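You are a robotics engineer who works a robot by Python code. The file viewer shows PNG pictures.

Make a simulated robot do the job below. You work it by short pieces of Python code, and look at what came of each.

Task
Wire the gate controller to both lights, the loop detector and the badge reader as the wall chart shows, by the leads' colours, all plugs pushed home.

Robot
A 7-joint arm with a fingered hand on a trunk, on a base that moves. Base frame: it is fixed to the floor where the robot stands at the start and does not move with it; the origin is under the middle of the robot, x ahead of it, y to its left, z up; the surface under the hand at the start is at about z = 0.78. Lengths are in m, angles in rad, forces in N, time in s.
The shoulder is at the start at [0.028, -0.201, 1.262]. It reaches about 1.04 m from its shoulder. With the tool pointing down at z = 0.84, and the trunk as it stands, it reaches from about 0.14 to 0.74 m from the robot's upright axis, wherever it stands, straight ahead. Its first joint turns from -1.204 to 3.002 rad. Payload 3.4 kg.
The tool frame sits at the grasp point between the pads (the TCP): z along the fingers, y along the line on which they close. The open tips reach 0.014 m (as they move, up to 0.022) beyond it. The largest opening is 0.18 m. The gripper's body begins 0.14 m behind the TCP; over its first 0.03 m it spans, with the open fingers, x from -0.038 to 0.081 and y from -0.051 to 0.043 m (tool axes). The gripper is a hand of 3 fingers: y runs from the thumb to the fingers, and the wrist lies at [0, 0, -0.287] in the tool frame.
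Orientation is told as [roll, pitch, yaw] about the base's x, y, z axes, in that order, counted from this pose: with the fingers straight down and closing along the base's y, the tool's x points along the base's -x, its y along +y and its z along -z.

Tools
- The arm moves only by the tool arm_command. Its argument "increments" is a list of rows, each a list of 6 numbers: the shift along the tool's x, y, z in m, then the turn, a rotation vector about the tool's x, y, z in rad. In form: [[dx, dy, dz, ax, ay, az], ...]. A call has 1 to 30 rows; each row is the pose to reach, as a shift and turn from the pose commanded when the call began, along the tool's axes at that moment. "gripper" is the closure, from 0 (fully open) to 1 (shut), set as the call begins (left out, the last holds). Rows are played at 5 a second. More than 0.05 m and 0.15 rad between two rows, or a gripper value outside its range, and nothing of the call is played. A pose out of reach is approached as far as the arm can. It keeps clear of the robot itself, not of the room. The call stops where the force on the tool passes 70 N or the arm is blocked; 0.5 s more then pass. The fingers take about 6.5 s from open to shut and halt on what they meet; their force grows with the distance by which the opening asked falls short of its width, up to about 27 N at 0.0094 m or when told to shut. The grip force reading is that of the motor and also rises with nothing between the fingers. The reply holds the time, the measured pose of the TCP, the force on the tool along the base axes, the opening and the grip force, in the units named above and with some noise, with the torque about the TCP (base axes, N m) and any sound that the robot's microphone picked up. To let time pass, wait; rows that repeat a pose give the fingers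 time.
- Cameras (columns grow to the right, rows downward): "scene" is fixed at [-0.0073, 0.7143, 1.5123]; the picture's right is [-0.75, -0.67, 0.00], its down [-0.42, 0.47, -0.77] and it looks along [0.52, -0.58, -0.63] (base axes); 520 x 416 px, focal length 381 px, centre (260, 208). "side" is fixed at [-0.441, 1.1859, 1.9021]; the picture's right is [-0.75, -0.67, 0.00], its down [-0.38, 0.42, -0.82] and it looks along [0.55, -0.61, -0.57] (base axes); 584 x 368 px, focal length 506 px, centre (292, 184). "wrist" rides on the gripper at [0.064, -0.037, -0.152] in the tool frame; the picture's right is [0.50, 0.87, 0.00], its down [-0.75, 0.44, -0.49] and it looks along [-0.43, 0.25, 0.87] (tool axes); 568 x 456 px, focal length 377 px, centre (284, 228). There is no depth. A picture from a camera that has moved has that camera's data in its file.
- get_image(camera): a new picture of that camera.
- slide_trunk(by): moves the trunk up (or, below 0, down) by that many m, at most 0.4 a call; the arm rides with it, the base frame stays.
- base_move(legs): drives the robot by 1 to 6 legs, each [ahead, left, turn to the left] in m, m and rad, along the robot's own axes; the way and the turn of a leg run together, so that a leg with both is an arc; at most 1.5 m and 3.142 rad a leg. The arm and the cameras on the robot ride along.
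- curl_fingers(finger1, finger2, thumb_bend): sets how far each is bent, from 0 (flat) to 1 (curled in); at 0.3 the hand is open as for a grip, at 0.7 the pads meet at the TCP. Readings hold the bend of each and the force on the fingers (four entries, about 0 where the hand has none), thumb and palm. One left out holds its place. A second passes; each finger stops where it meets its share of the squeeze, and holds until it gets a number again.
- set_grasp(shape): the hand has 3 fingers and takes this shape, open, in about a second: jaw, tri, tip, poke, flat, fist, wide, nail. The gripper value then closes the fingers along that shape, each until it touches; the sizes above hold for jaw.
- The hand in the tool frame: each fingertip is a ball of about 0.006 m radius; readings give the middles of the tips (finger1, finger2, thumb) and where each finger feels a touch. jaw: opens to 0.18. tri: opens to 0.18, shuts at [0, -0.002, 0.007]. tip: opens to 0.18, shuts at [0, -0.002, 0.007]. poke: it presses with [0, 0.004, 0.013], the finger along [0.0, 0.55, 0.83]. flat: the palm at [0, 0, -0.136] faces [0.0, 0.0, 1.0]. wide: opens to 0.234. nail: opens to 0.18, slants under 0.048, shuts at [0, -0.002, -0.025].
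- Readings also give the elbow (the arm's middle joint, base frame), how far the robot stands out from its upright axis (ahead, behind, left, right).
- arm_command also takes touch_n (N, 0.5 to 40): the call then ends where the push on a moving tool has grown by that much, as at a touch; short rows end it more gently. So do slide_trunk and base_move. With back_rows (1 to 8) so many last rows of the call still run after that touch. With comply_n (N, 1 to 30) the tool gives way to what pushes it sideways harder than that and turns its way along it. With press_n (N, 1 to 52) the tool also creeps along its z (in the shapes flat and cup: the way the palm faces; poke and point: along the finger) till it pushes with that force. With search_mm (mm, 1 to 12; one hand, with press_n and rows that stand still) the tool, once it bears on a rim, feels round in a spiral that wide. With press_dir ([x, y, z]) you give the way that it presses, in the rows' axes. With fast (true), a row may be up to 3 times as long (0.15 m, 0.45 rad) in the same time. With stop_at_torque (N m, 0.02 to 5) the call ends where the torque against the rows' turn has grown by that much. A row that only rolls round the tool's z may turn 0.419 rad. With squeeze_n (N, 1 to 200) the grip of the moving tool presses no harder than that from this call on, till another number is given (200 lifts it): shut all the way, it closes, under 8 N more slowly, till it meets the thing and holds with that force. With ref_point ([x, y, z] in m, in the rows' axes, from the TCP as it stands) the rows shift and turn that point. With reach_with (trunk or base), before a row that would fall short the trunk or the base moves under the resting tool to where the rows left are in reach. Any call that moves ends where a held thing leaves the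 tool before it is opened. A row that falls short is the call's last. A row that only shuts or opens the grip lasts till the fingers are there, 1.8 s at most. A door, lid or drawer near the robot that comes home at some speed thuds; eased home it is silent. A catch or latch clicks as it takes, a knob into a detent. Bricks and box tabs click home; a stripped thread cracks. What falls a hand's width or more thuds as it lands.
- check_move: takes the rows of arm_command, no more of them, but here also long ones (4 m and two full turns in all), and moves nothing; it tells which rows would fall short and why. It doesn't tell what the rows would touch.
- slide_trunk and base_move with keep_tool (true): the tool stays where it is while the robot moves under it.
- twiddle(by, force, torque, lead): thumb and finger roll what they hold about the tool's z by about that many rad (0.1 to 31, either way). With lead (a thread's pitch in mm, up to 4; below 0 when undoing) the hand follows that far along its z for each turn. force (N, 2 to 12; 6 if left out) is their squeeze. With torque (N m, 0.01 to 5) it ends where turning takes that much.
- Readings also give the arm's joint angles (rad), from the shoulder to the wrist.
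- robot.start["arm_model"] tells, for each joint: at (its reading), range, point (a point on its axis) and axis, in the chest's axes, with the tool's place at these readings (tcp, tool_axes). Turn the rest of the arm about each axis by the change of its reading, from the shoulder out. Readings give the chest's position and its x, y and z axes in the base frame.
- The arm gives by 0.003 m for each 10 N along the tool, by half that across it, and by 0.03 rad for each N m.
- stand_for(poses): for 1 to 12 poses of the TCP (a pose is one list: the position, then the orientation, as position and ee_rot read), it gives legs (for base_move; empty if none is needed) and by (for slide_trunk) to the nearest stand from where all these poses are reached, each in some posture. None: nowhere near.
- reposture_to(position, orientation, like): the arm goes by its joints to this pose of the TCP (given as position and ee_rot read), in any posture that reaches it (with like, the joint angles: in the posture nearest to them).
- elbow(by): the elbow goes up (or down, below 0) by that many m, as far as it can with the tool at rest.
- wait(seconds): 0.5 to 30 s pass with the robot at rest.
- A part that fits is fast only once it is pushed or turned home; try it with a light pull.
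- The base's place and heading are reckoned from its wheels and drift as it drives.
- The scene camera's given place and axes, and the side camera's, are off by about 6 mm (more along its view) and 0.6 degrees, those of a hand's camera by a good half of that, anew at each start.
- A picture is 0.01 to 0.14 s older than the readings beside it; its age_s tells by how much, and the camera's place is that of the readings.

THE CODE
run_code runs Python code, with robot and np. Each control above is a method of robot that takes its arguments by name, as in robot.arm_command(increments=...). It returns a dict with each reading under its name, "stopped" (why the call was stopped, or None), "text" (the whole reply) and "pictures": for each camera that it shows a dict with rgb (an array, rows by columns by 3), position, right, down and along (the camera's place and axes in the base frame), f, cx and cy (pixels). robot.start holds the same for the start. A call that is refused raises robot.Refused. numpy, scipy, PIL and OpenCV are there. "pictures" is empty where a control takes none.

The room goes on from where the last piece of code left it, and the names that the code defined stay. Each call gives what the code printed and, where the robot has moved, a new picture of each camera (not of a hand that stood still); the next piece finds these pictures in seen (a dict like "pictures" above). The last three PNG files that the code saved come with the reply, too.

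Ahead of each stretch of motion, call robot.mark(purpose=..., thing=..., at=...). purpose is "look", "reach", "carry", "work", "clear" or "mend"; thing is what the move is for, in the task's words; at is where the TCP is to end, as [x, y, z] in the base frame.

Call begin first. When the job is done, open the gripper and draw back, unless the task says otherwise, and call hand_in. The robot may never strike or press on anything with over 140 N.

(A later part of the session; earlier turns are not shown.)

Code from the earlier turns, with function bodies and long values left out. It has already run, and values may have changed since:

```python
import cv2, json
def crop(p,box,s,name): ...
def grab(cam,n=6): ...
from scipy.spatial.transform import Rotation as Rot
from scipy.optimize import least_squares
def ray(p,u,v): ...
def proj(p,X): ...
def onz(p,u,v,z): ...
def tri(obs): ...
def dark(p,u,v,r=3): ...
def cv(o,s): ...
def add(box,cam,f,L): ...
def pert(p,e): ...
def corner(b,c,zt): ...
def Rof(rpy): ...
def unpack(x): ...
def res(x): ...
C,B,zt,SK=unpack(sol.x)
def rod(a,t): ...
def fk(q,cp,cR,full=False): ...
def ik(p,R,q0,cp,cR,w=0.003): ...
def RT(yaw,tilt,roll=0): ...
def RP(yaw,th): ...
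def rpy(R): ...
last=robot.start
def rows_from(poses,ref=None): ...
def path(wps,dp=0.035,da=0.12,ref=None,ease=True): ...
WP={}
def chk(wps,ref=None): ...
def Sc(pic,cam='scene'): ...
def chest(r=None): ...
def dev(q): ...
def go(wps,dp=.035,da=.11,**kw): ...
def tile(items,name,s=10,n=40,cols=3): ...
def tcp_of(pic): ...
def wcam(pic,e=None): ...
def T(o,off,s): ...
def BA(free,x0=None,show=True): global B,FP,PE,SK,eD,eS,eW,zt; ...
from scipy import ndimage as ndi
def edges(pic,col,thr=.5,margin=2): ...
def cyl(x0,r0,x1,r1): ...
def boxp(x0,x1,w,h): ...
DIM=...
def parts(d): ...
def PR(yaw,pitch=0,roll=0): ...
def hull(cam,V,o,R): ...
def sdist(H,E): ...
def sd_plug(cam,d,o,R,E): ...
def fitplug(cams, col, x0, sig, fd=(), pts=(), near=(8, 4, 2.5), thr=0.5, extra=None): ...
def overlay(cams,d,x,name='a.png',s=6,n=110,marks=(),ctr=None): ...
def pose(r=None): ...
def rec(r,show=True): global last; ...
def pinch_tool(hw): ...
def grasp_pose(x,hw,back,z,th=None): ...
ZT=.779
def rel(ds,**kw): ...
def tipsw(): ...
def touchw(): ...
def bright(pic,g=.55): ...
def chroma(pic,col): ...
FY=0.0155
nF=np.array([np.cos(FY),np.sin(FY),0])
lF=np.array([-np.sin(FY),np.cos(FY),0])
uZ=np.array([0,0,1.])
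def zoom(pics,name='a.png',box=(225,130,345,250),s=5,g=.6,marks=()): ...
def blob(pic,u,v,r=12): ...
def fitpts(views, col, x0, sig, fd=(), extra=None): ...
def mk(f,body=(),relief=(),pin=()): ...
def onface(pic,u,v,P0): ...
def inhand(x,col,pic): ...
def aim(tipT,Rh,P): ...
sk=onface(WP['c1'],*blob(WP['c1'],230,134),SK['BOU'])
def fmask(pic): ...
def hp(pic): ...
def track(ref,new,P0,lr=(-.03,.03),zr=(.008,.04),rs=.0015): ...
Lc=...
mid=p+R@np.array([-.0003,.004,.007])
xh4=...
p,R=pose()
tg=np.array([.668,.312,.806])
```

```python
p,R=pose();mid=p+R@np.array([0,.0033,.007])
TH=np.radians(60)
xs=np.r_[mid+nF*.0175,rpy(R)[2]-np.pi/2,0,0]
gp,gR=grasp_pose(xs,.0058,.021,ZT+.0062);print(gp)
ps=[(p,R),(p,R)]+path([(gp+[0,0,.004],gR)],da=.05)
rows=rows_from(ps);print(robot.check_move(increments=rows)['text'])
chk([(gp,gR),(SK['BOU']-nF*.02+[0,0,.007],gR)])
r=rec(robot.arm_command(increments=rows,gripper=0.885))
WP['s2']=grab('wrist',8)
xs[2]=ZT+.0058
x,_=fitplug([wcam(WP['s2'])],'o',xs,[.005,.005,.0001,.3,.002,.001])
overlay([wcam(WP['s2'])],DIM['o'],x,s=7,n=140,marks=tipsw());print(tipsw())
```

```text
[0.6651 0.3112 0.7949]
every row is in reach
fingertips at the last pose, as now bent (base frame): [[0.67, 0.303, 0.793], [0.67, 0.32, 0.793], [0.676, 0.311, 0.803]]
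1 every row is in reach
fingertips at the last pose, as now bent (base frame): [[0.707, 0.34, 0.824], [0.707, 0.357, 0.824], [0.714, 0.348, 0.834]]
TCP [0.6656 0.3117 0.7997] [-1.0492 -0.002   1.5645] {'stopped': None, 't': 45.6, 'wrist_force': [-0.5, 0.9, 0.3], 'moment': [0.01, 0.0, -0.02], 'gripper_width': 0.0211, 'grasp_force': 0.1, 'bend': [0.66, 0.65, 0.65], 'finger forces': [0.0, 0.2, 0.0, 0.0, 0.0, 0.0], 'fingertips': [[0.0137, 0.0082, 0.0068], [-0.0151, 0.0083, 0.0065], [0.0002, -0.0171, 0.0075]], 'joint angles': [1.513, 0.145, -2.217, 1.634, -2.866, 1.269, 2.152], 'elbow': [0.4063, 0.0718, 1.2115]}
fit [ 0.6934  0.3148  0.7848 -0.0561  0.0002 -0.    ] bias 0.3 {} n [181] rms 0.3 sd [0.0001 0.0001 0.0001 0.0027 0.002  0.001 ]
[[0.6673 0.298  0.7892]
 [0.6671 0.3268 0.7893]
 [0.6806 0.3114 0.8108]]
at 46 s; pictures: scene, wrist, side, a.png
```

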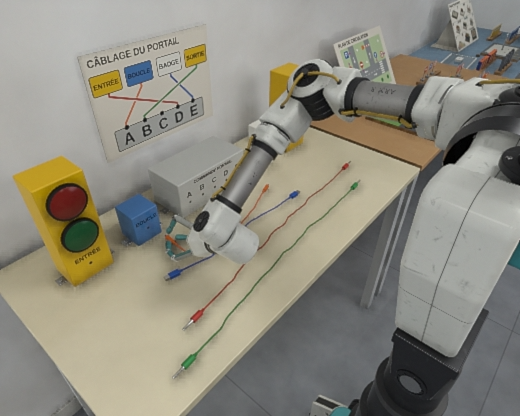

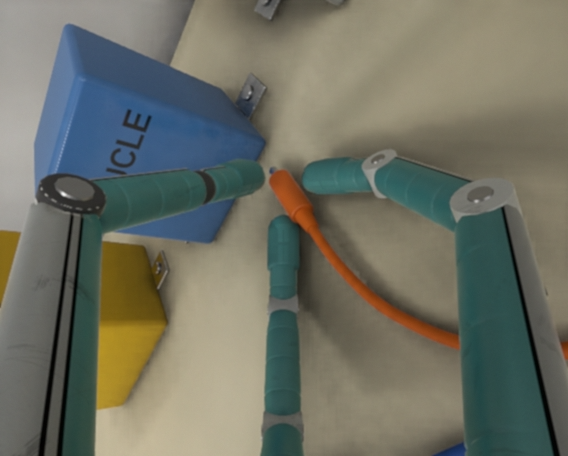

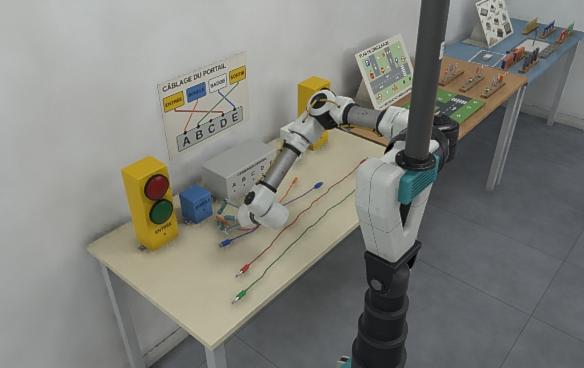

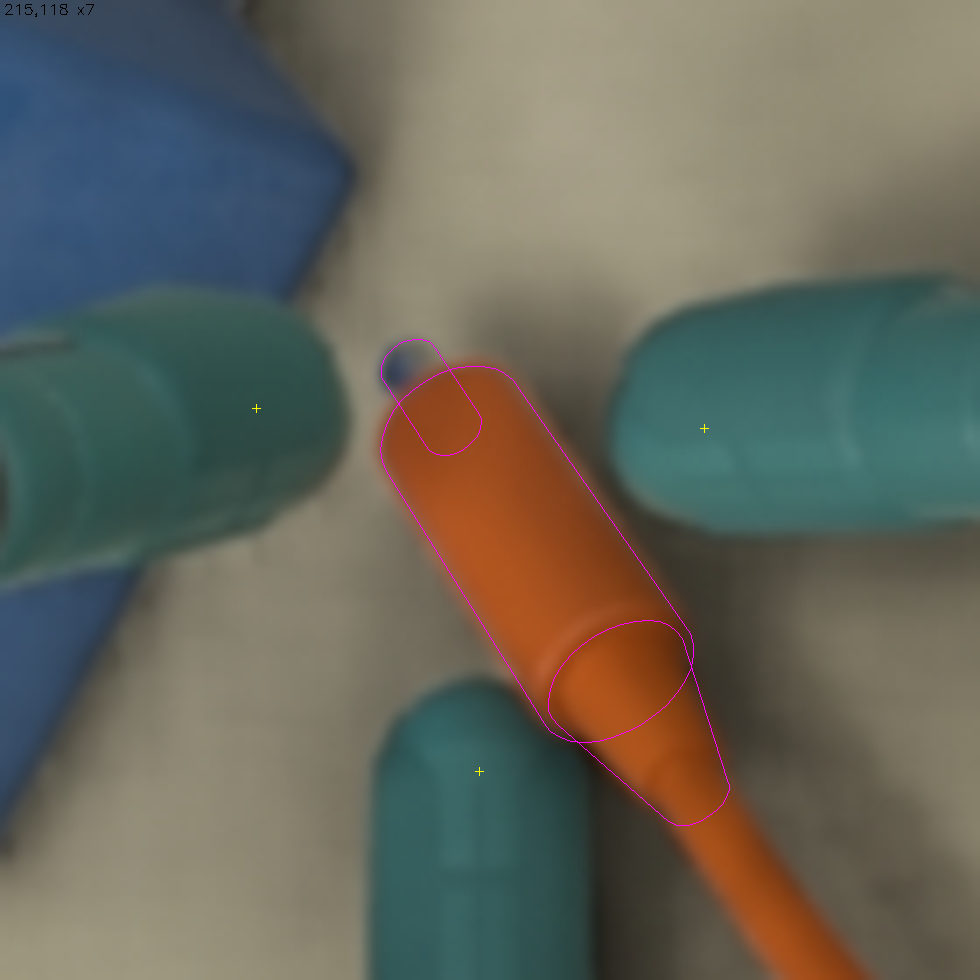

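```python
robot.mark(purpose='reach',thing='left plug of the orange lead',at=[.667,.314,.792])
d=np.array([.001,.0028,0,0,0,-.04])
rel([d]+[d+[0,0,-s,0,0,0] for s in np.arange(.0015,.0136,.0015)],touch_n=9,gripper=.92);print(tipsw(),touchw())
rec(robot.curl_fingers(finger1=0.78,finger2=0.78));print(tipsw(),touchw())
WP['s3']=grab('wrist',8)
zoom([WP['s3']],box=(230,130,350,250),s=7,marks=tipsw())
```

```text
TCP [0.6655 0.3148 0.7973] [-1.0506 -0.0044  1.5254] {'stopped': "stopped in row 9: the force on the tool changed by as much as was asked; the commanded pose now lies on the row's line, as far along as the tool got", 't': 48.1, 'wrist_force': [1.2, -1.1, 8.3], 'moment': [0.01, -0.02, -0.02], 'gripper_width': 0.0147, 'grasp_force': 0.1, 'bend': [0.67, 0.67, 0.67], 'finger forces': [3.5, 4.2, 0.0, 0.0, 0.1, 0.0], 'fingertips': [[0.0124, 0.007, 0.0073], [-0.012, 0.0073, 0.0072], [0.0002, -0.0127, 0.0058]], 'touch': [[0.0185, 0.0149, 0.007], [-0.0183, 0.0149, 0.0079], None], 'joint angles': [1.501, 0.117, -2.21, 1.595, -2.838, 1.292, 2.161], 'elbow': [0.4105, 0.0808, 1.2039], 'stopped in row 9': "the force on the tool changed by as much as was asked; the commanded pose now lies on the row's line, as far along as the tool got"}
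[[0.6678 0.3023 0.7876]
 [0.6687 0.3267 0.7875]
 [0.6768 0.314  0.8055]] [array([0.6634, 0.2964, 0.7808]), array([0.6658, 0.3331, 0.7806]), None]
TCP [0.6666 0.314  0.7936] [-1.0465 -0.0056  1.5257] {'stopped': None, 't': 49.6, 'wrist_force': [-0.1, -0.7, 0.6], 'mean force': [0.12, -0.19, 1.41], 'moment': [0.04, 0.04, -0.01], 'gripper_width': 0.0035, 'grasp_force': 7.6, 'bend': [0.69, 0.69, 0.67], 'finger forces': [7.6, 7.6, 0.0, 0.0, 0.0, 0.1], 'fingertips': [[0.0098, 0.0025, 0.0064], [-0.0092, 0.0018, 0.0056], [0.0002, -0.0127, 0.0058]], 'touch': [[0.0058, 0.0012, 0.0062], [-0.0053, 0.0026, 0.0059], None], 'joint angles': [1.499, 0.119, -2.211, 1.595, -2.838, 1.288, 2.161], 'elbow': [0.4088, 0.082, 1.2049]}
[[0.6704 0.3041 0.7882]
 [0.6709 0.3231 0.7893]
 [0.6779 0.3133 0.8017]] [array([0.6711, 0.3081, 0.7895]), array([0.6706, 0.3192, 0.7885]), None]
at 50 s; pictures: scene, wrist, side, a.png
```

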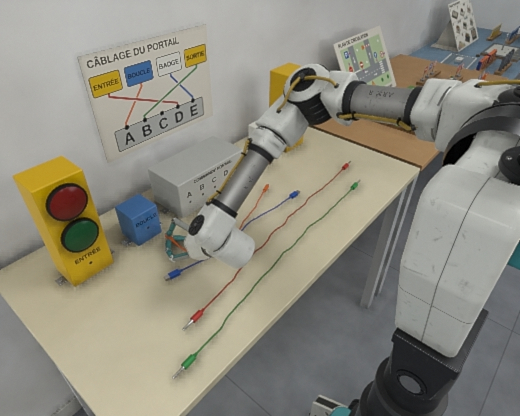

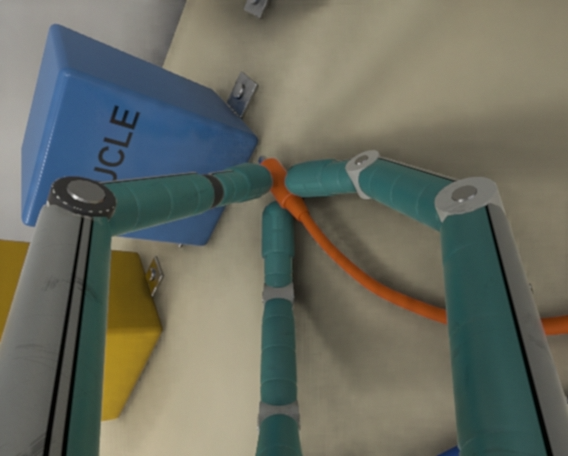

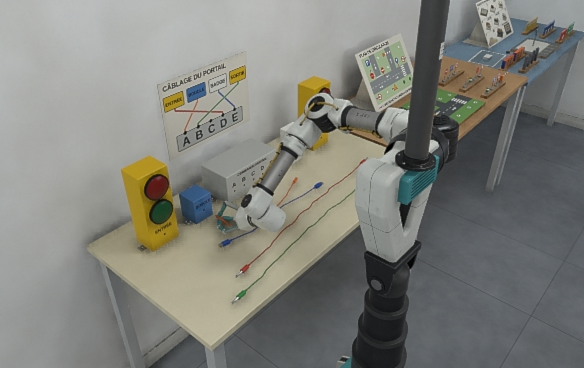

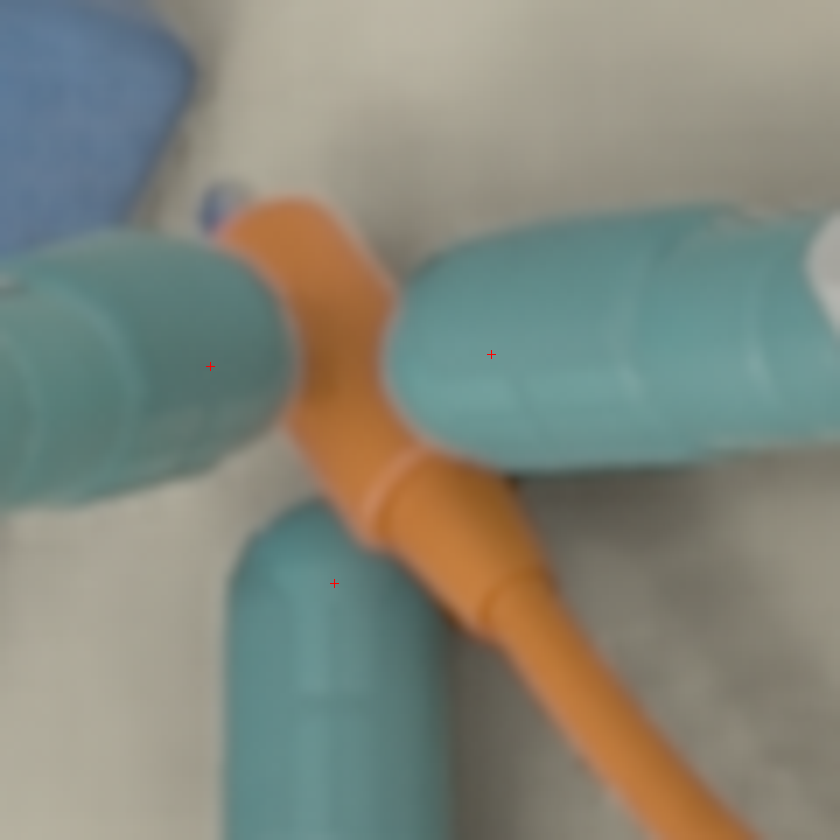

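```python
def fithand(pic,L,col,back=.02,show=True,ys=.04):
    p,R=tcp_of(pic);ft=np.array(last['fingertips']);mid=p+R@(ft[0]+ft[1])/2;yw=rpy(R)[2]-np.pi/2
    x,_=fitpts([(wcam(pic),L)],col,np.r_[mid+back*np.array([np.cos(yw),np.sin(yw),0]),yw,0,0],[.005,.005,.005,ys,.2,.1 if col=='b' else .001],extra=lambda o,R:np.array([((mid-o)@R[:,1])/.0004]))
    print('fingers mid in plug frame',PR(*x[3:]).T@(mid-x[:3]),'thumb',PR(*x[3:]).T@(p+R@ft[2]-x[:3]),'yaw rel',x[3]-yw)
    if show:overlay([wcam(pic)],DIM[col],x,s=7,n=130,name='b.png')
    return x
L=mk(T((230,130),(0,0),7),[(305,197),(250,212),(218,238),(335,215),(385,285),(290,432),(330,493),(372,548)],[(553,585),(486,640),(440,596),(535,535)],[(225,181),(199,213),(208,189)])
x=fithand(WP['s3'],L,'o')
```

```text
fit [ 0.6958  0.3124  0.7873 -0.0577 -0.0043  0.    ] {} rms 0.32 sd [0.0007 0.0003 0.0006 0.0078 0.0113 0.001 ]
fingers mid in plug frame [-0.0251 -0.0002  0.0014] thumb [-0.0179 -0.0001  0.0144] yaw rel -0.012584222077230076
at 50 s; pictures: b.png
```

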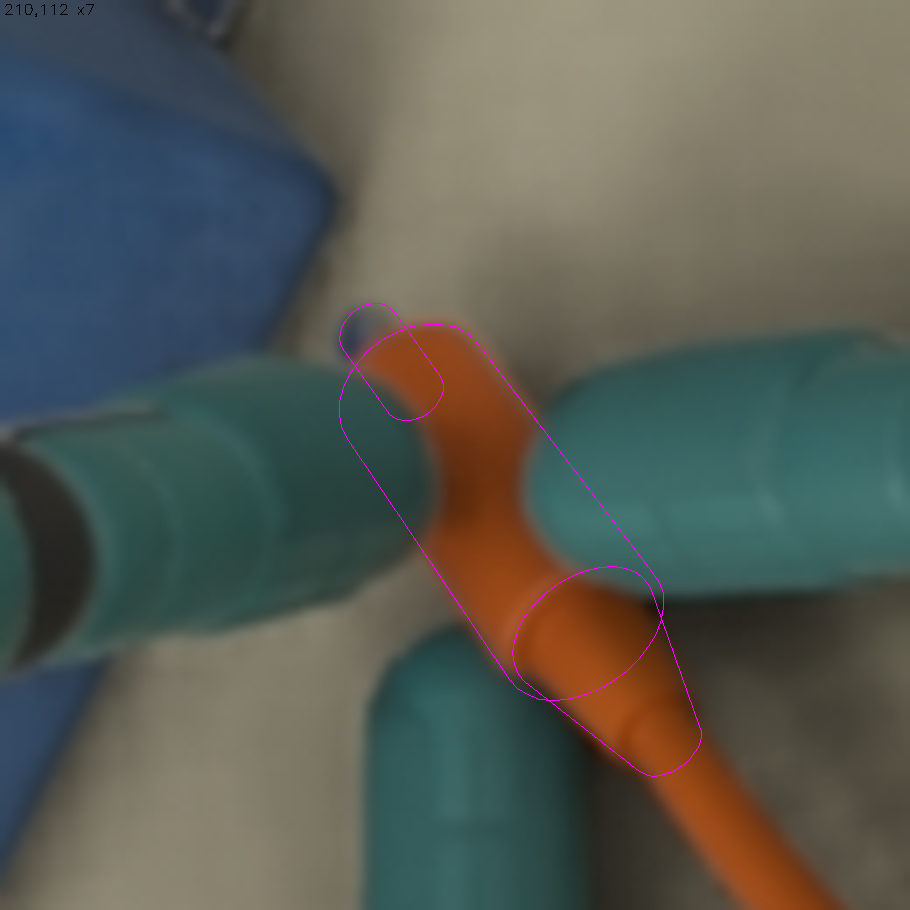

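```python
robot.mark(purpose='carry',thing='left plug of the orange lead, to the loop detector',at=[.69,.348,.828])
rel([[0,0,.002],[0,0,.004]],squeeze_n=200)
rec(robot.curl_fingers(finger1=0.8,finger2=0.8,thumb_bend=0.705));print(tipsw(),touchw())
WP['s4']=grab('wrist',8)
zoom([WP['s4']],box=(230,130,350,250),s=7,marks=tipsw())
```

```text
TCP [0.6655 0.3134 0.7972] [-1.0469 -0.0035  1.5256] {'stopped': None, 't': 50.5, 'wrist_force': [-0.6, 0.4, -0.2], 'moment': [0.02, -0.03, 0.0], 'gripper_width': 0.0035, 'grasp_force': 7.4, 'bend': [0.69, 0.69, 0.67], 'finger forces': [7.6, 7.5, 0.0, 0.0, 0.0, 0.0], 'fingertips': [[0.0098, 0.0025, 0.0064], [-0.0092, 0.0018, 0.0056], [0.0002, -0.0127, 0.0058]], 'touch': [[0.0066, 0.0013, 0.0054], [-0.0045, 0.0034, 0.0062], None], 'joint angles': [1.506, 0.122, -2.208, 1.604, -2.834, 1.292, 2.157], 'elbow': [0.4075, 0.08, 1.2082]}
TCP [0.6658 0.3132 0.7972] [-1.047  -0.0036  1.5257] {'stopped': None, 't': 51.4, 'wrist_force': [0.4, -0.1, 0.7], 'mean force': [0.06, 0.12, 0.3], 'moment': [0.0, -0.02, 0.02], 'gripper_width': 0.0001, 'grasp_force': 0.1, 'bend': [0.71, 0.71, 0.69], 'finger forces': [0.1, 0.0, 0.1, 0.0, 0.0, 0.1], 'fingertips': [[0.0041, -0.0029, 0.0032], [-0.0037, -0.0023, 0.004], [0.0005, -0.01, 0.0081]], 'joint angles': [1.506, 0.122, -2.208, 1.604, -2.834, 1.292, 2.157], 'elbow': [0.4075, 0.08, 1.2082]}
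Traceback (most recent call last):
  File "code38", line 4, in <module>
    rec(robot.curl_fingers(finger1=0.8,finger2=0.8,thumb_bend=0.705));print(tipsw(),touchw())
                                                                                    ~~~~~~^^
  File "code23", line 4, in touchw
    def touchw(): return [None if t is None else last['p']+last['R']@np.array(t) for t in last['touch']]
                                                                                          ~~~~^^^^^^^^^
KeyError: 'touch'
at 51 s; pictures: scene, wrist, side
```

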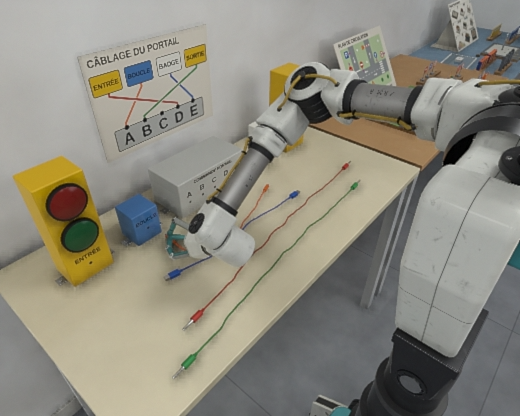

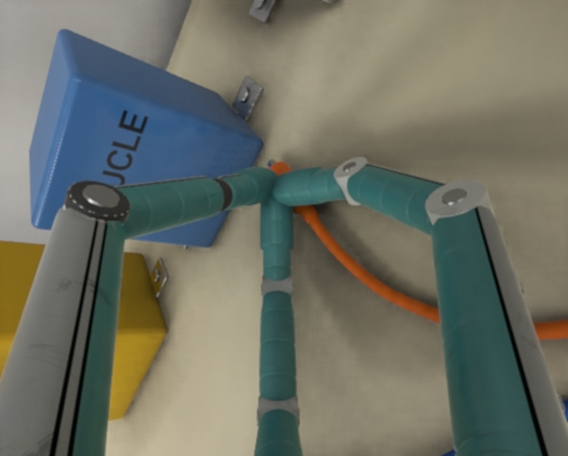

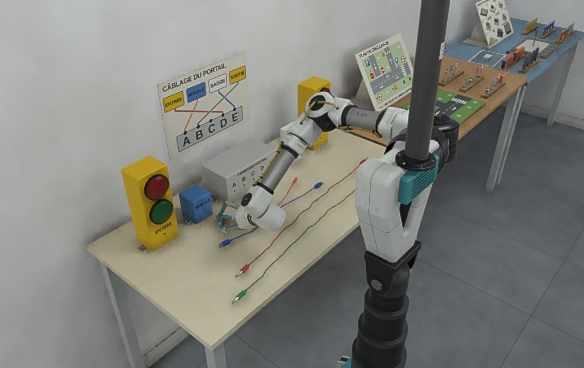

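```python
def touchw(): return [None if t is None else last['p']+last['R']@np.array(t) for t in last.get('touch',[])]
robot.mark(purpose='mend',thing='left plug of the orange lead, slipped out of the fingers',at=[.668,.314,.795])
rel([[0,0,.001],[0,0,.003],[0,0,.003]],gripper=.885)
ZT=.7805
WP['s5']=grab('wrist',8)
x,_=fitplug([wcam(WP['s5'])],'o',[.693,.313,ZT+.0058,-.05,0,0],[.005,.005,.0001,.3,.002,.001],near=(15,8,4,2.5))
overlay([wcam(WP['s5'])],DIM['o'],x,s=7,n=140,marks=tipsw());print(tipsw())
```

```text
TCP [0.6664 0.3128 0.7994] [-1.0456 -0.0027  1.5255] {'stopped': None, 't': 52.2, 'wrist_force': [0.3, 0.1, 0.7], 'moment': [0.01, -0.01, -0.02], 'gripper_width': 0.0204, 'grasp_force': 0.1, 'bend': [0.65, 0.65, 0.65], 'finger forces': [0.0, 0.1, 0.0, 0.0, 0.0, 0.0], 'fingertips': [[0.0141, 0.0078, 0.0083], [-0.0148, 0.0084, 0.0079], [0.0004, -0.0175, 0.0075]], 'joint angles': [1.511, 0.124, -2.204, 1.609, -2.831, 1.292, 2.154], 'elbow': [0.4125, 0.0772, 1.2074]}
fit [ 0.6946  0.3153  0.7863 -0.0102 -0.0004  0.    ] bias 0.01 {} n [179] rms 0.38 sd [0.0001 0.0001 0.0001 0.0023 0.002  0.001 ]
[[0.669  0.2986 0.7884]
 [0.6697 0.3275 0.7882]
 [0.6816 0.3117 0.8107]]
at 52 s; pictures: scene, wrist, side, a.png
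```

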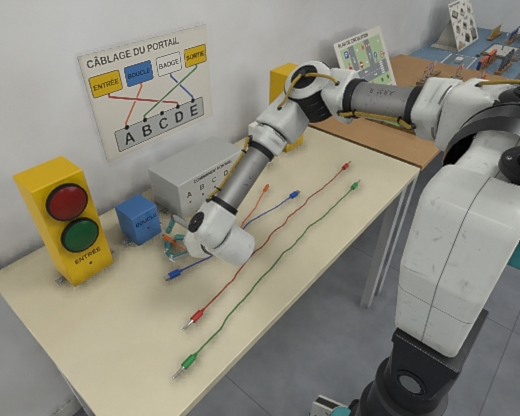

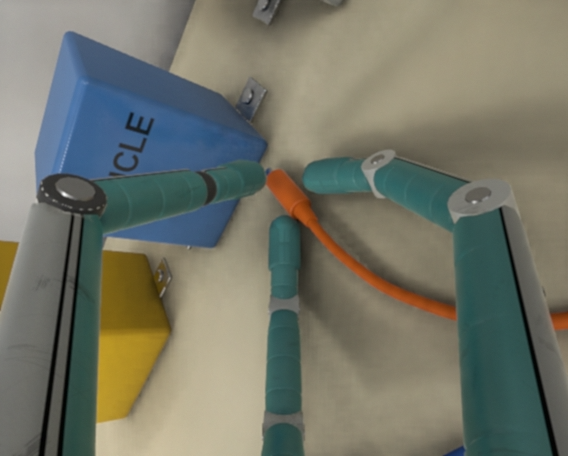

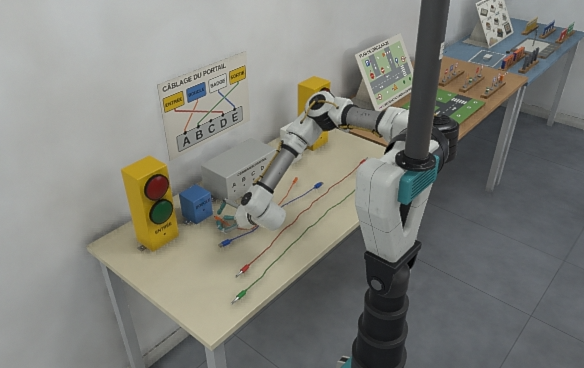

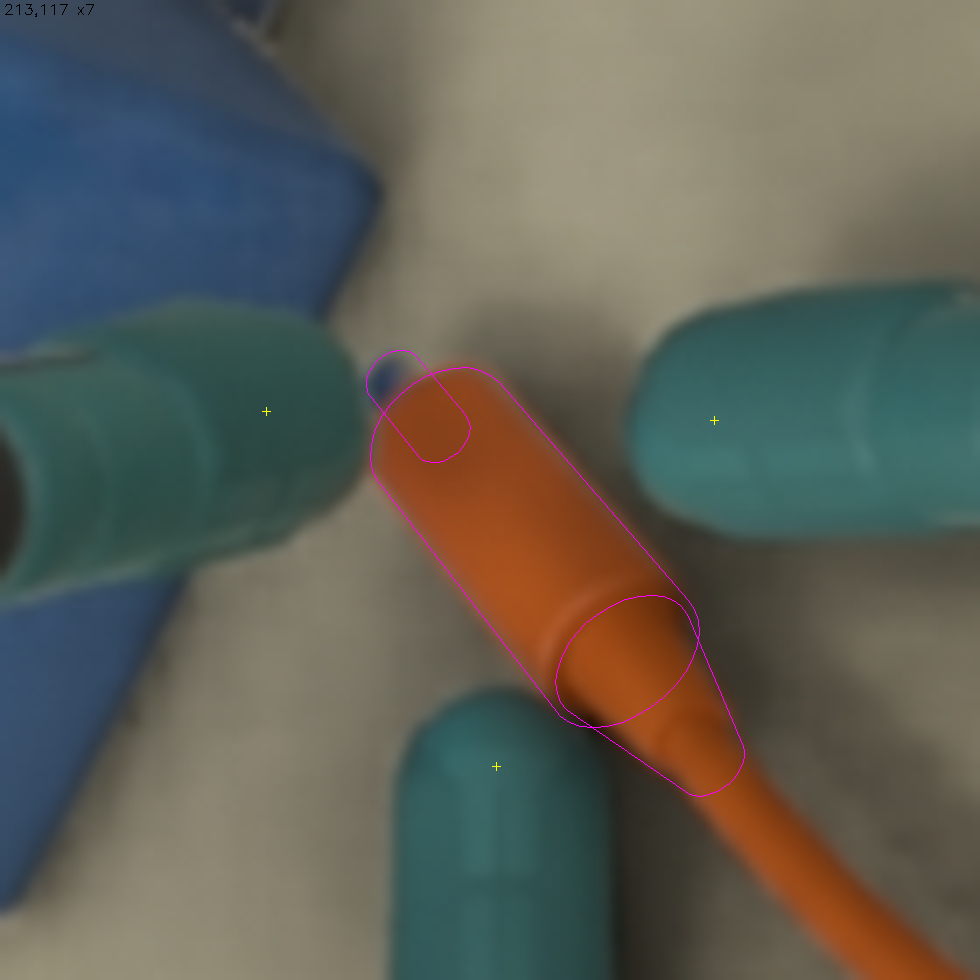

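```python
robot.mark(purpose='reach',thing='left plug of the orange lead',at=[.668,.315,.794])
d=np.array([.002,.0022,0,0,0,.03])
rel([d]+[d+[0,0,-s,0,0,0] for s in np.arange(.0015,.0136,.0015)],touch_n=9,gripper=.935);print(tipsw(),touchw())
rec(robot.curl_fingers(finger1=0.75,finger2=0.75));print(tipsw(),touchw())
assert min(last['finger forces'][:2])>5
p,R=pose();Rs_=RP(FY,TH);tgt=sk-nF*(.034+.014)+[0,0,.006]
robot.mark(purpose='carry',thing='left plug of the orange lead, to the loop detector',at=[float(a) for a in tgt])
r=go([(p+[0,0,.012],R),(tgt,Rs_)],dp=.008,da=.09)
WP['c5']=grab('wrist',8)
zoom([WP['c5']],box=(220,120,340,240),s=8,marks=[sk])
```

```text
TCP [0.6681 0.315  0.7952] [-1.0551  0.0014  1.5513] {'stopped': "stopped in row 10: the force on the tool changed by as much as was asked; the commanded pose now lies on the row's line, as far along as the tool got", 't': 55.0, 'wrist_force': [-0.1, 0.3, 6.2], 'moment': [-0.01, 0.0, 0.03], 'gripper_width': 0.0122, 'grasp_force': 0.0, 'bend': [0.67, 0.67, 0.67], 'finger forces': [4.5, 4.2, 0.0, 0.1, 0.1, 0.1], 'fingertips': [[0.0098, 0.0059, 0.0085], [-0.0114, 0.0059, 0.0078], [0.0, -0.0123, 0.0068]], 'touch': [[0.0161, 0.0137, 0.0085], [-0.0161, 0.0128, 0.0081], None], 'joint angles': [1.508, 0.119, -2.222, 1.599, -2.855, 1.272, 2.157], 'elbow': [0.4111, 0.0804, 1.2031], 'stopped in row 10': "the force on the tool changed by as much as was asked; the commanded pose now lies on the row's line, as far along as the tool got"}
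[[0.6724 0.3051 0.7859]
 [0.6722 0.3263 0.7862]
 [0.6801 0.3148 0.8025]] [array([0.6684, 0.2989, 0.7791]), array([0.6692, 0.3311, 0.78  ]), None]
TCP [0.6683 0.3158 0.7935] [-1.0512  0.0016  1.5526] {'stopped': None, 't': 55.9, 'wrist_force': [0.3, -0.6, 0.0], 'mean force': [0.25, -0.03, 2.06], 'moment': [-0.03, 0.0, 0.01], 'gripper_width': 0.0012, 'grasp_force': 8.1, 'bend': [0.69, 0.69, 0.67], 'finger forces': [8.1, 7.8, 0.0, 0.0, 0.0, 0.1], 'fingertips': [[0.009, 0.0013, 0.0066], [-0.0099, 0.002, 0.0059], [0.0, -0.0123, 0.0068]], 'touch': [[0.0067, 0.0021, 0.007], [-0.0061, 0.0032, 0.0072], None], 'joint angles': [1.504, 0.119, -2.224, 1.599, -2.854, 1.271, 2.159], 'elbow': [0.4074, 0.0799, 1.2064]}
[[0.6732 0.3067 0.7891]
 [0.6726 0.3256 0.7888]
 [0.6803 0.3155 0.8008]] [array([0.6732, 0.309 , 0.7882]), array([0.6731, 0.3218, 0.7871]), None]
TCP [0.6745 0.3495 0.8291] [-1.0452 -0.0021  1.5838] {'stopped': None, 't': 57.9, 'wrist_force': [0.4, -0.4, 0.2], 'moment': [0.01, 0.0, 0.02], 'gripper_width': 0.0019, 'grasp_force': 8.2, 'bend': [0.69, 0.69, 0.67], 'finger forces': [8.1, 7.8, 0.1, 0.0, 0.0, 0.0], 'fingertips': [[0.009, 0.0013, 0.0066], [-0.0099, 0.002, 0.0059], [0.0, -0.0123, 0.0068]], 'touch': [[0.0061, 0.0019, 0.0068], [-0.007, 0.0029, 0.0067], None], 'joint angles': [1.555, 0.101, -2.166, 1.609, -2.794, 1.257, 2.087], 'elbow': [0.4076, 0.0881, 1.2276]}
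at 58 s; pictures: scene, wrist, side, a.png
```

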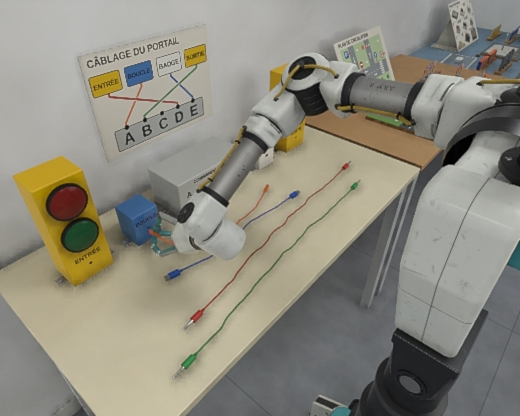

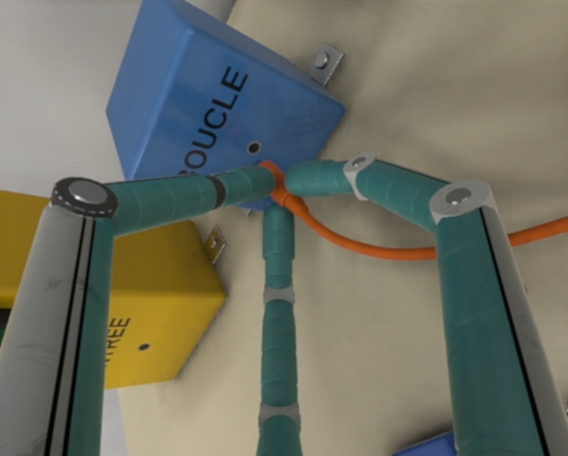

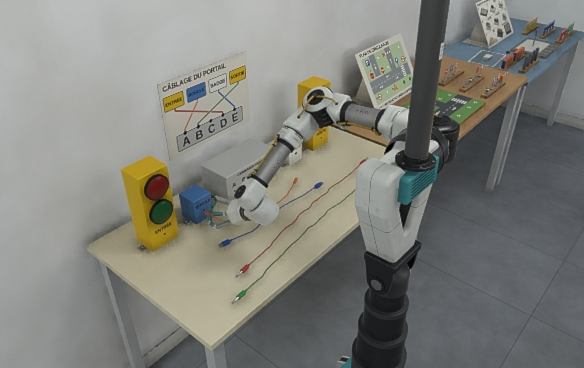

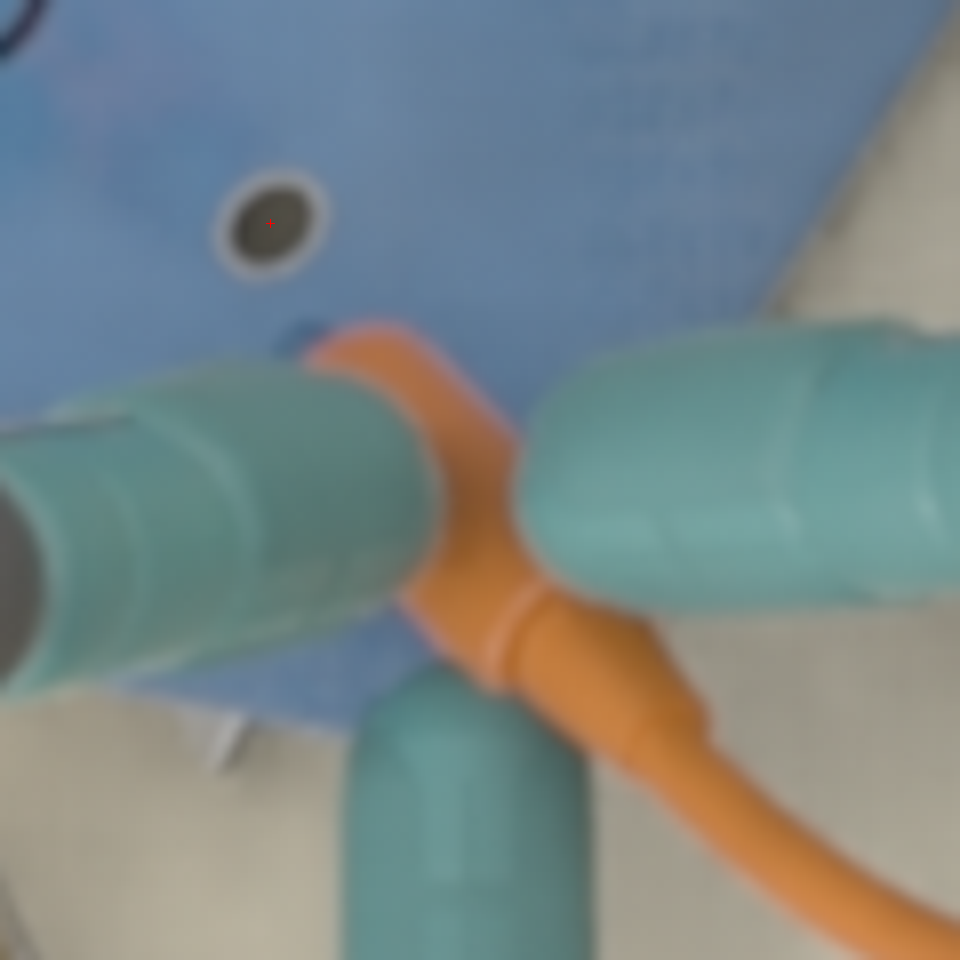

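```python
L=mk(T((220,120),(0,0),8),[(385,321),(335,338),(310,355),(420,338),(500,415),(402,598),(445,648),(497,692)],[(712,722),(628,770),(570,735),(685,670)],[(312,320),(275,352),(290,328)])
x=fithand(WP['c5'],L,'o')
tipT,RpT=inhand(x,'o',WP['c5'])
pt,e,rms=track(WP['c1'],WP['c5'],SK['BOU']);print(pt,e,rms)
p,R=pose();print(pt+R@tipT-sk, p+R@tipT-onface(WP['c5'],*blob(WP['c5'],254,148),SK['BOU']))
```

```text
fit [ 0.7056  0.3524  0.8224  0.1041 -0.0137 -0.    ] {} rms 0.35 sd [0.0009 0.0004 0.0007 0.007  0.0115 0.001 ]
fingers mid in plug frame [-0.0267  0.0004  0.0017] thumb [-0.0194 -0.0008  0.0136] yaw rel 0.0910936950581752
[0.6743 0.3494 0.8294] [-0.0002 -0.0001  0.0003 -0.      0.0007 -0.0008] 0.21285207740236756
[-0.009   0.0038 -0.0009] [-0.0088  0.0038 -0.001 ]
at 58 s; pictures: b.png
```

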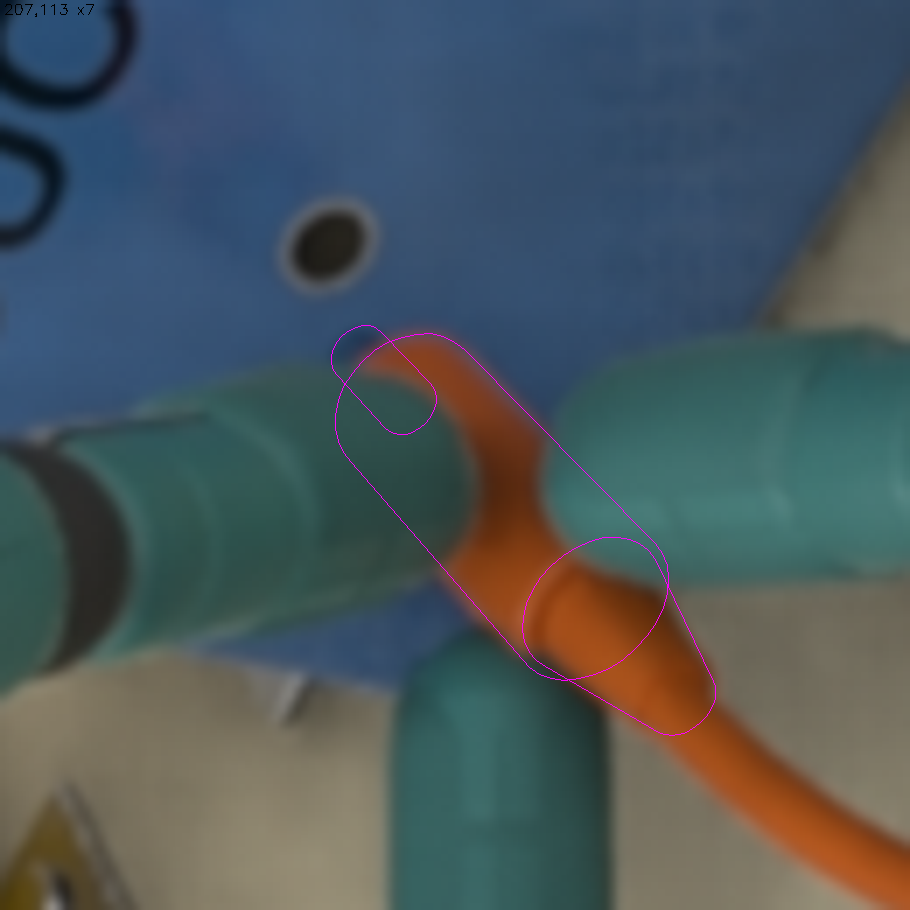

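```python
def tiprows(ds,rot=np.zeros(3),fr=None):
    # shifts of the pin's tip (world), turning about it
    p,R=pose();a=R@tipT;out=[]
    for i,d in enumerate(ds):
        w=rot*(1 if fr is None else fr[min(i,len(fr)-1)]);out.append(np.r_[d+a-Rot.from_rotvec(w).apply(a),w])
    return out
def check(name,ref,P0,S,box=(230,130,330,240),s=9,**kw):
    WP[name]=grab('wrist',8);pt,e,rms=track(WP[ref],WP[name],P0,**kw);p,R=pose()
    off=pt+Rot.from_rotvec(e[3:]).apply(R@tipT)-S;off=np.array([off@nF,off@lF,off[2]]);print('tip-socket (in,left,up) if unslipped',off,'e',e,round(rms,2))
    zoom([WP[name]],box=box,s=s,marks=[S-e[:3],p+R@tipT]);return off
robot.mark(purpose='work',thing='orange plug into the loop detector',at=[.692,.349,.830])
lat=np.array([0,-.0037,.0006])
rel(tiprows([lat*.5+nF*.002,lat+nF*.004]+[lat+nF*s for s in np.arange(.005,.0151,.001)],-uZ*.08,[.5,1]),touch_n=1.5)
off=check('c6','c1',SK['BOU'],sk)
```

```text
TCP [0.6826 0.3478 0.8293] [-1.043  -0.0047  1.5134] {'stopped': "stopped in row 8: the force on the tool changed by as much as was asked; the commanded pose now lies on the row's line, as far along as the tool got", 't': 60.1, 'wrist_force': [-0.4, 0.1, 0.3], 'moment': [-0.04, -0.02, -0.03], 'gripper_width': 0.002, 'grasp_force': 8.7, 'bend': [0.69, 0.69, 0.67], 'finger forces': [8.5, 7.9, 0.0, 0.0, 0.1, 0.1], 'fingertips': [[0.009, 0.0013, 0.0066], [-0.0099, 0.002, 0.0059], [0.0, -0.0123, 0.0068]], 'touch': [[0.0058, 0.0031, 0.0069], [-0.0057, 0.0037, 0.007], None], 'joint angles': [1.536, 0.077, -2.136, 1.546, -2.754, 1.292, 2.079], 'elbow': [0.4118, 0.1007, 1.2206], 'stopped in row 8': "the force on the tool changed by as much as was asked; the commanded pose now lies on the row's line, as far along as the tool got"}
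tip-socket (in,left,up) if unslipped [-0.0008  0.0005 -0.0008] e [-0.0002  0.001   0.0003  0.0009  0.0007 -0.001 ] 0.24
at 60 s; pictures: scene, wrist, side, a.png
```

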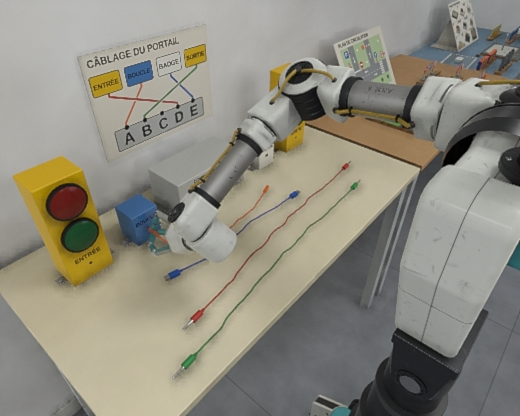

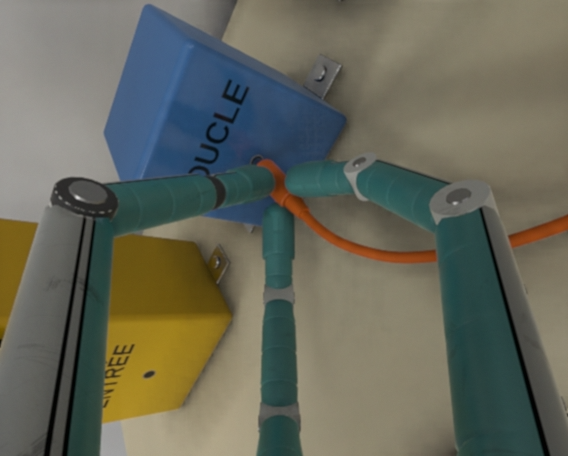

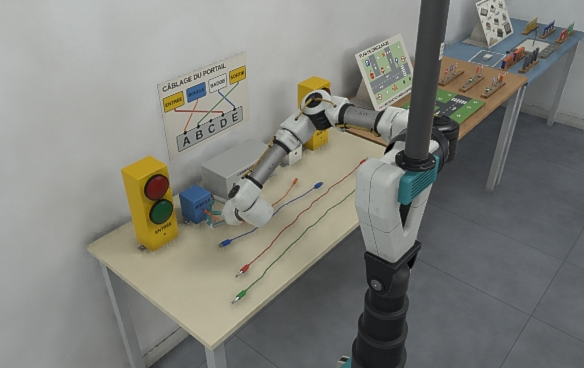

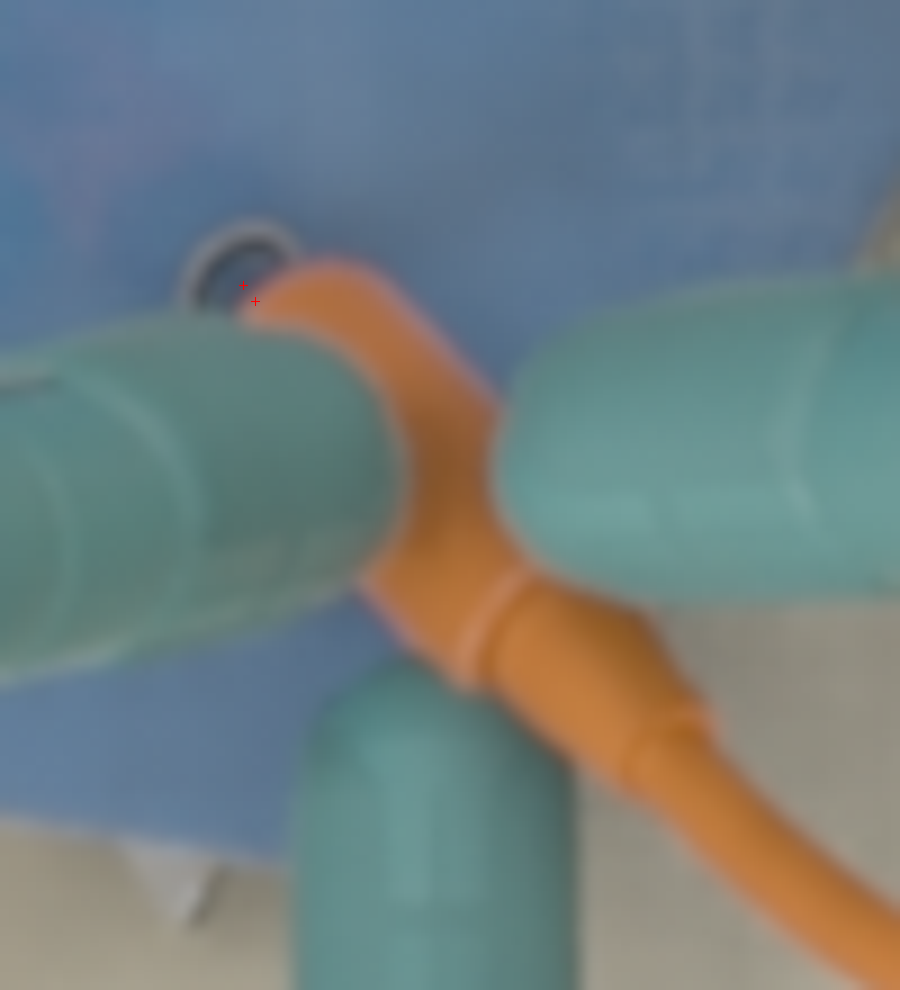

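```python
lat=np.array([0,-.0001,.0001])
rel([lat+nF*s for s in np.arange(.001,.0131,.001)],touch_n=4)
off=check('c7','c1',SK['BOU'],sk)
```

```text
TCP [0.6848 0.3492 0.8287] [-1.0443 -0.0056  1.5123] {'stopped': "stopped in row 8: the force on the tool changed by as much as was asked; the commanded pose now lies on the row's line, as far along as the tool got", 't': 62.2, 'wrist_force': [-0.7, -0.6, 0.1], 'moment': [0.02, -0.02, 0.0], 'gripper_width': 0.0032, 'grasp_force': 7.9, 'bend': [0.69, 0.69, 0.67], 'finger forces': [8.7, 7.7, 0.0, 0.0, 0.0, 0.1], 'fingertips': [[0.0092, 0.0034, 0.0078], [-0.0105, 0.003, 0.0058], [0.0, -0.0123, 0.0068]], 'touch': [[0.0054, 0.004, 0.0072], [-0.0061, 0.0034, 0.0076], None], 'joint angles': [1.532, 0.075, -2.133, 1.536, -2.754, 1.285, 2.072], 'elbow': [0.4116, 0.1013, 1.2182], 'stopped in row 8': "the force on the tool changed by as much as was asked; the commanded pose now lies on the row's line, as far along as the tool got"}
tip-socket (in,left,up) if unslipped [ 0.0017  0.0014 -0.0011] e [ 0.      0.0006  0.0005 -0.0006  0.0008 -0.0007] 0.27
at 62 s; pictures: scene, wrist, side, a.png
```

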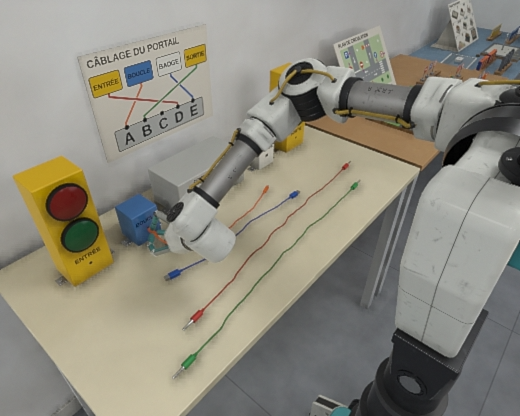

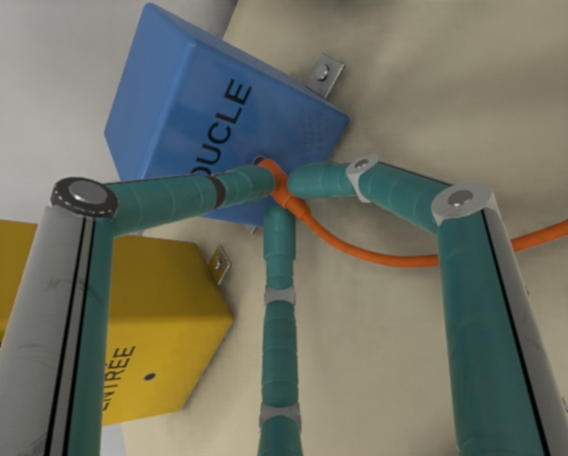

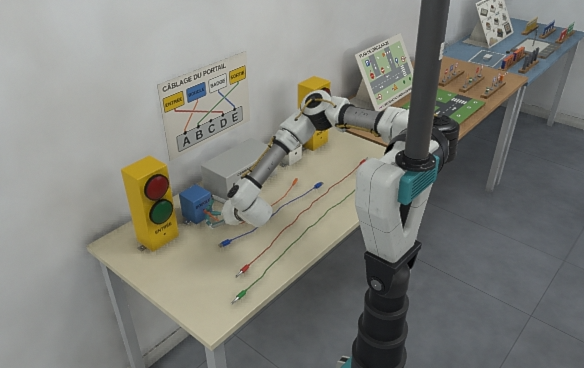

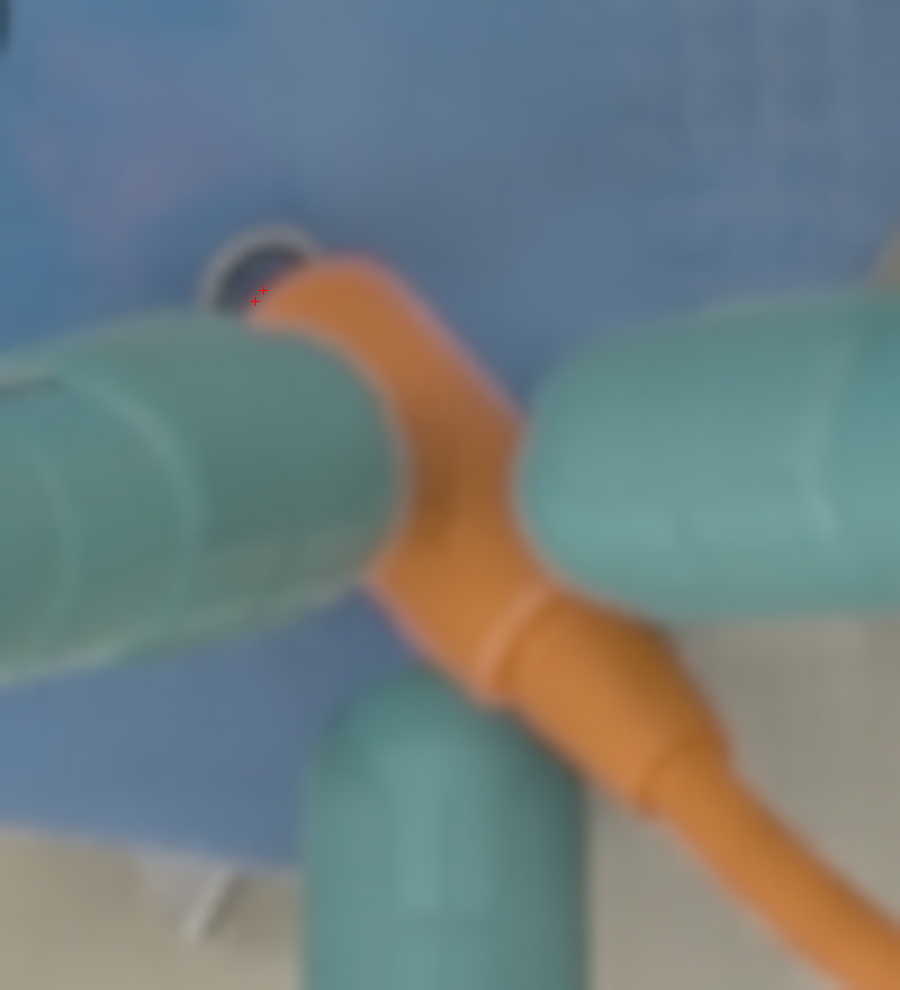

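```python
lat=np.array([0,-.0008,.0003])
rel([lat+nF*s for s in (.0015,.003,.0045,.0055,.0055,.0055)])
off=check('c8','c1',SK['BOU'],sk)
zoom([WP['c6'],WP['c7'],WP['c8']],box=(243,145,283,185),s=11,name='b.png')
```

```text
TCP [0.6865 0.3476 0.8285] [-1.0391 -0.0039  1.5145] {'stopped': None, 't': 63.4, 'wrist_force': [-7.9, 0.2, -0.2], 'mean force': [-6.89, -0.25, -0.15], 'moment': [0.01, 0.02, 0.01], 'gripper_width': 0.0032, 'grasp_force': 9.2, 'bend': [0.69, 0.68, 0.67], 'finger forces': [9.3, 8.7, 0.0, 0.1, 0.1, 0.0], 'fingertips': [[0.0088, 0.0039, 0.007], [-0.0099, 0.0034, 0.0051], [0.0, -0.0123, 0.0068]], 'touch': [[0.0051, 0.0044, 0.0066], [-0.0063, 0.0036, 0.0072], None], 'joint angles': [1.532, 0.079, -2.131, 1.531, -2.749, 1.274, 2.063], 'elbow': [0.412, 0.096, 1.2156]}
tip-socket (in,left,up) if unslipped [ 0.0037  0.0005 -0.0009] e [ 0.0003  0.0012  0.0011  0.0001  0.0007 -0.0006] 0.28
at 63 s; pictures: scene, wrist, side, a.png, b.png
```

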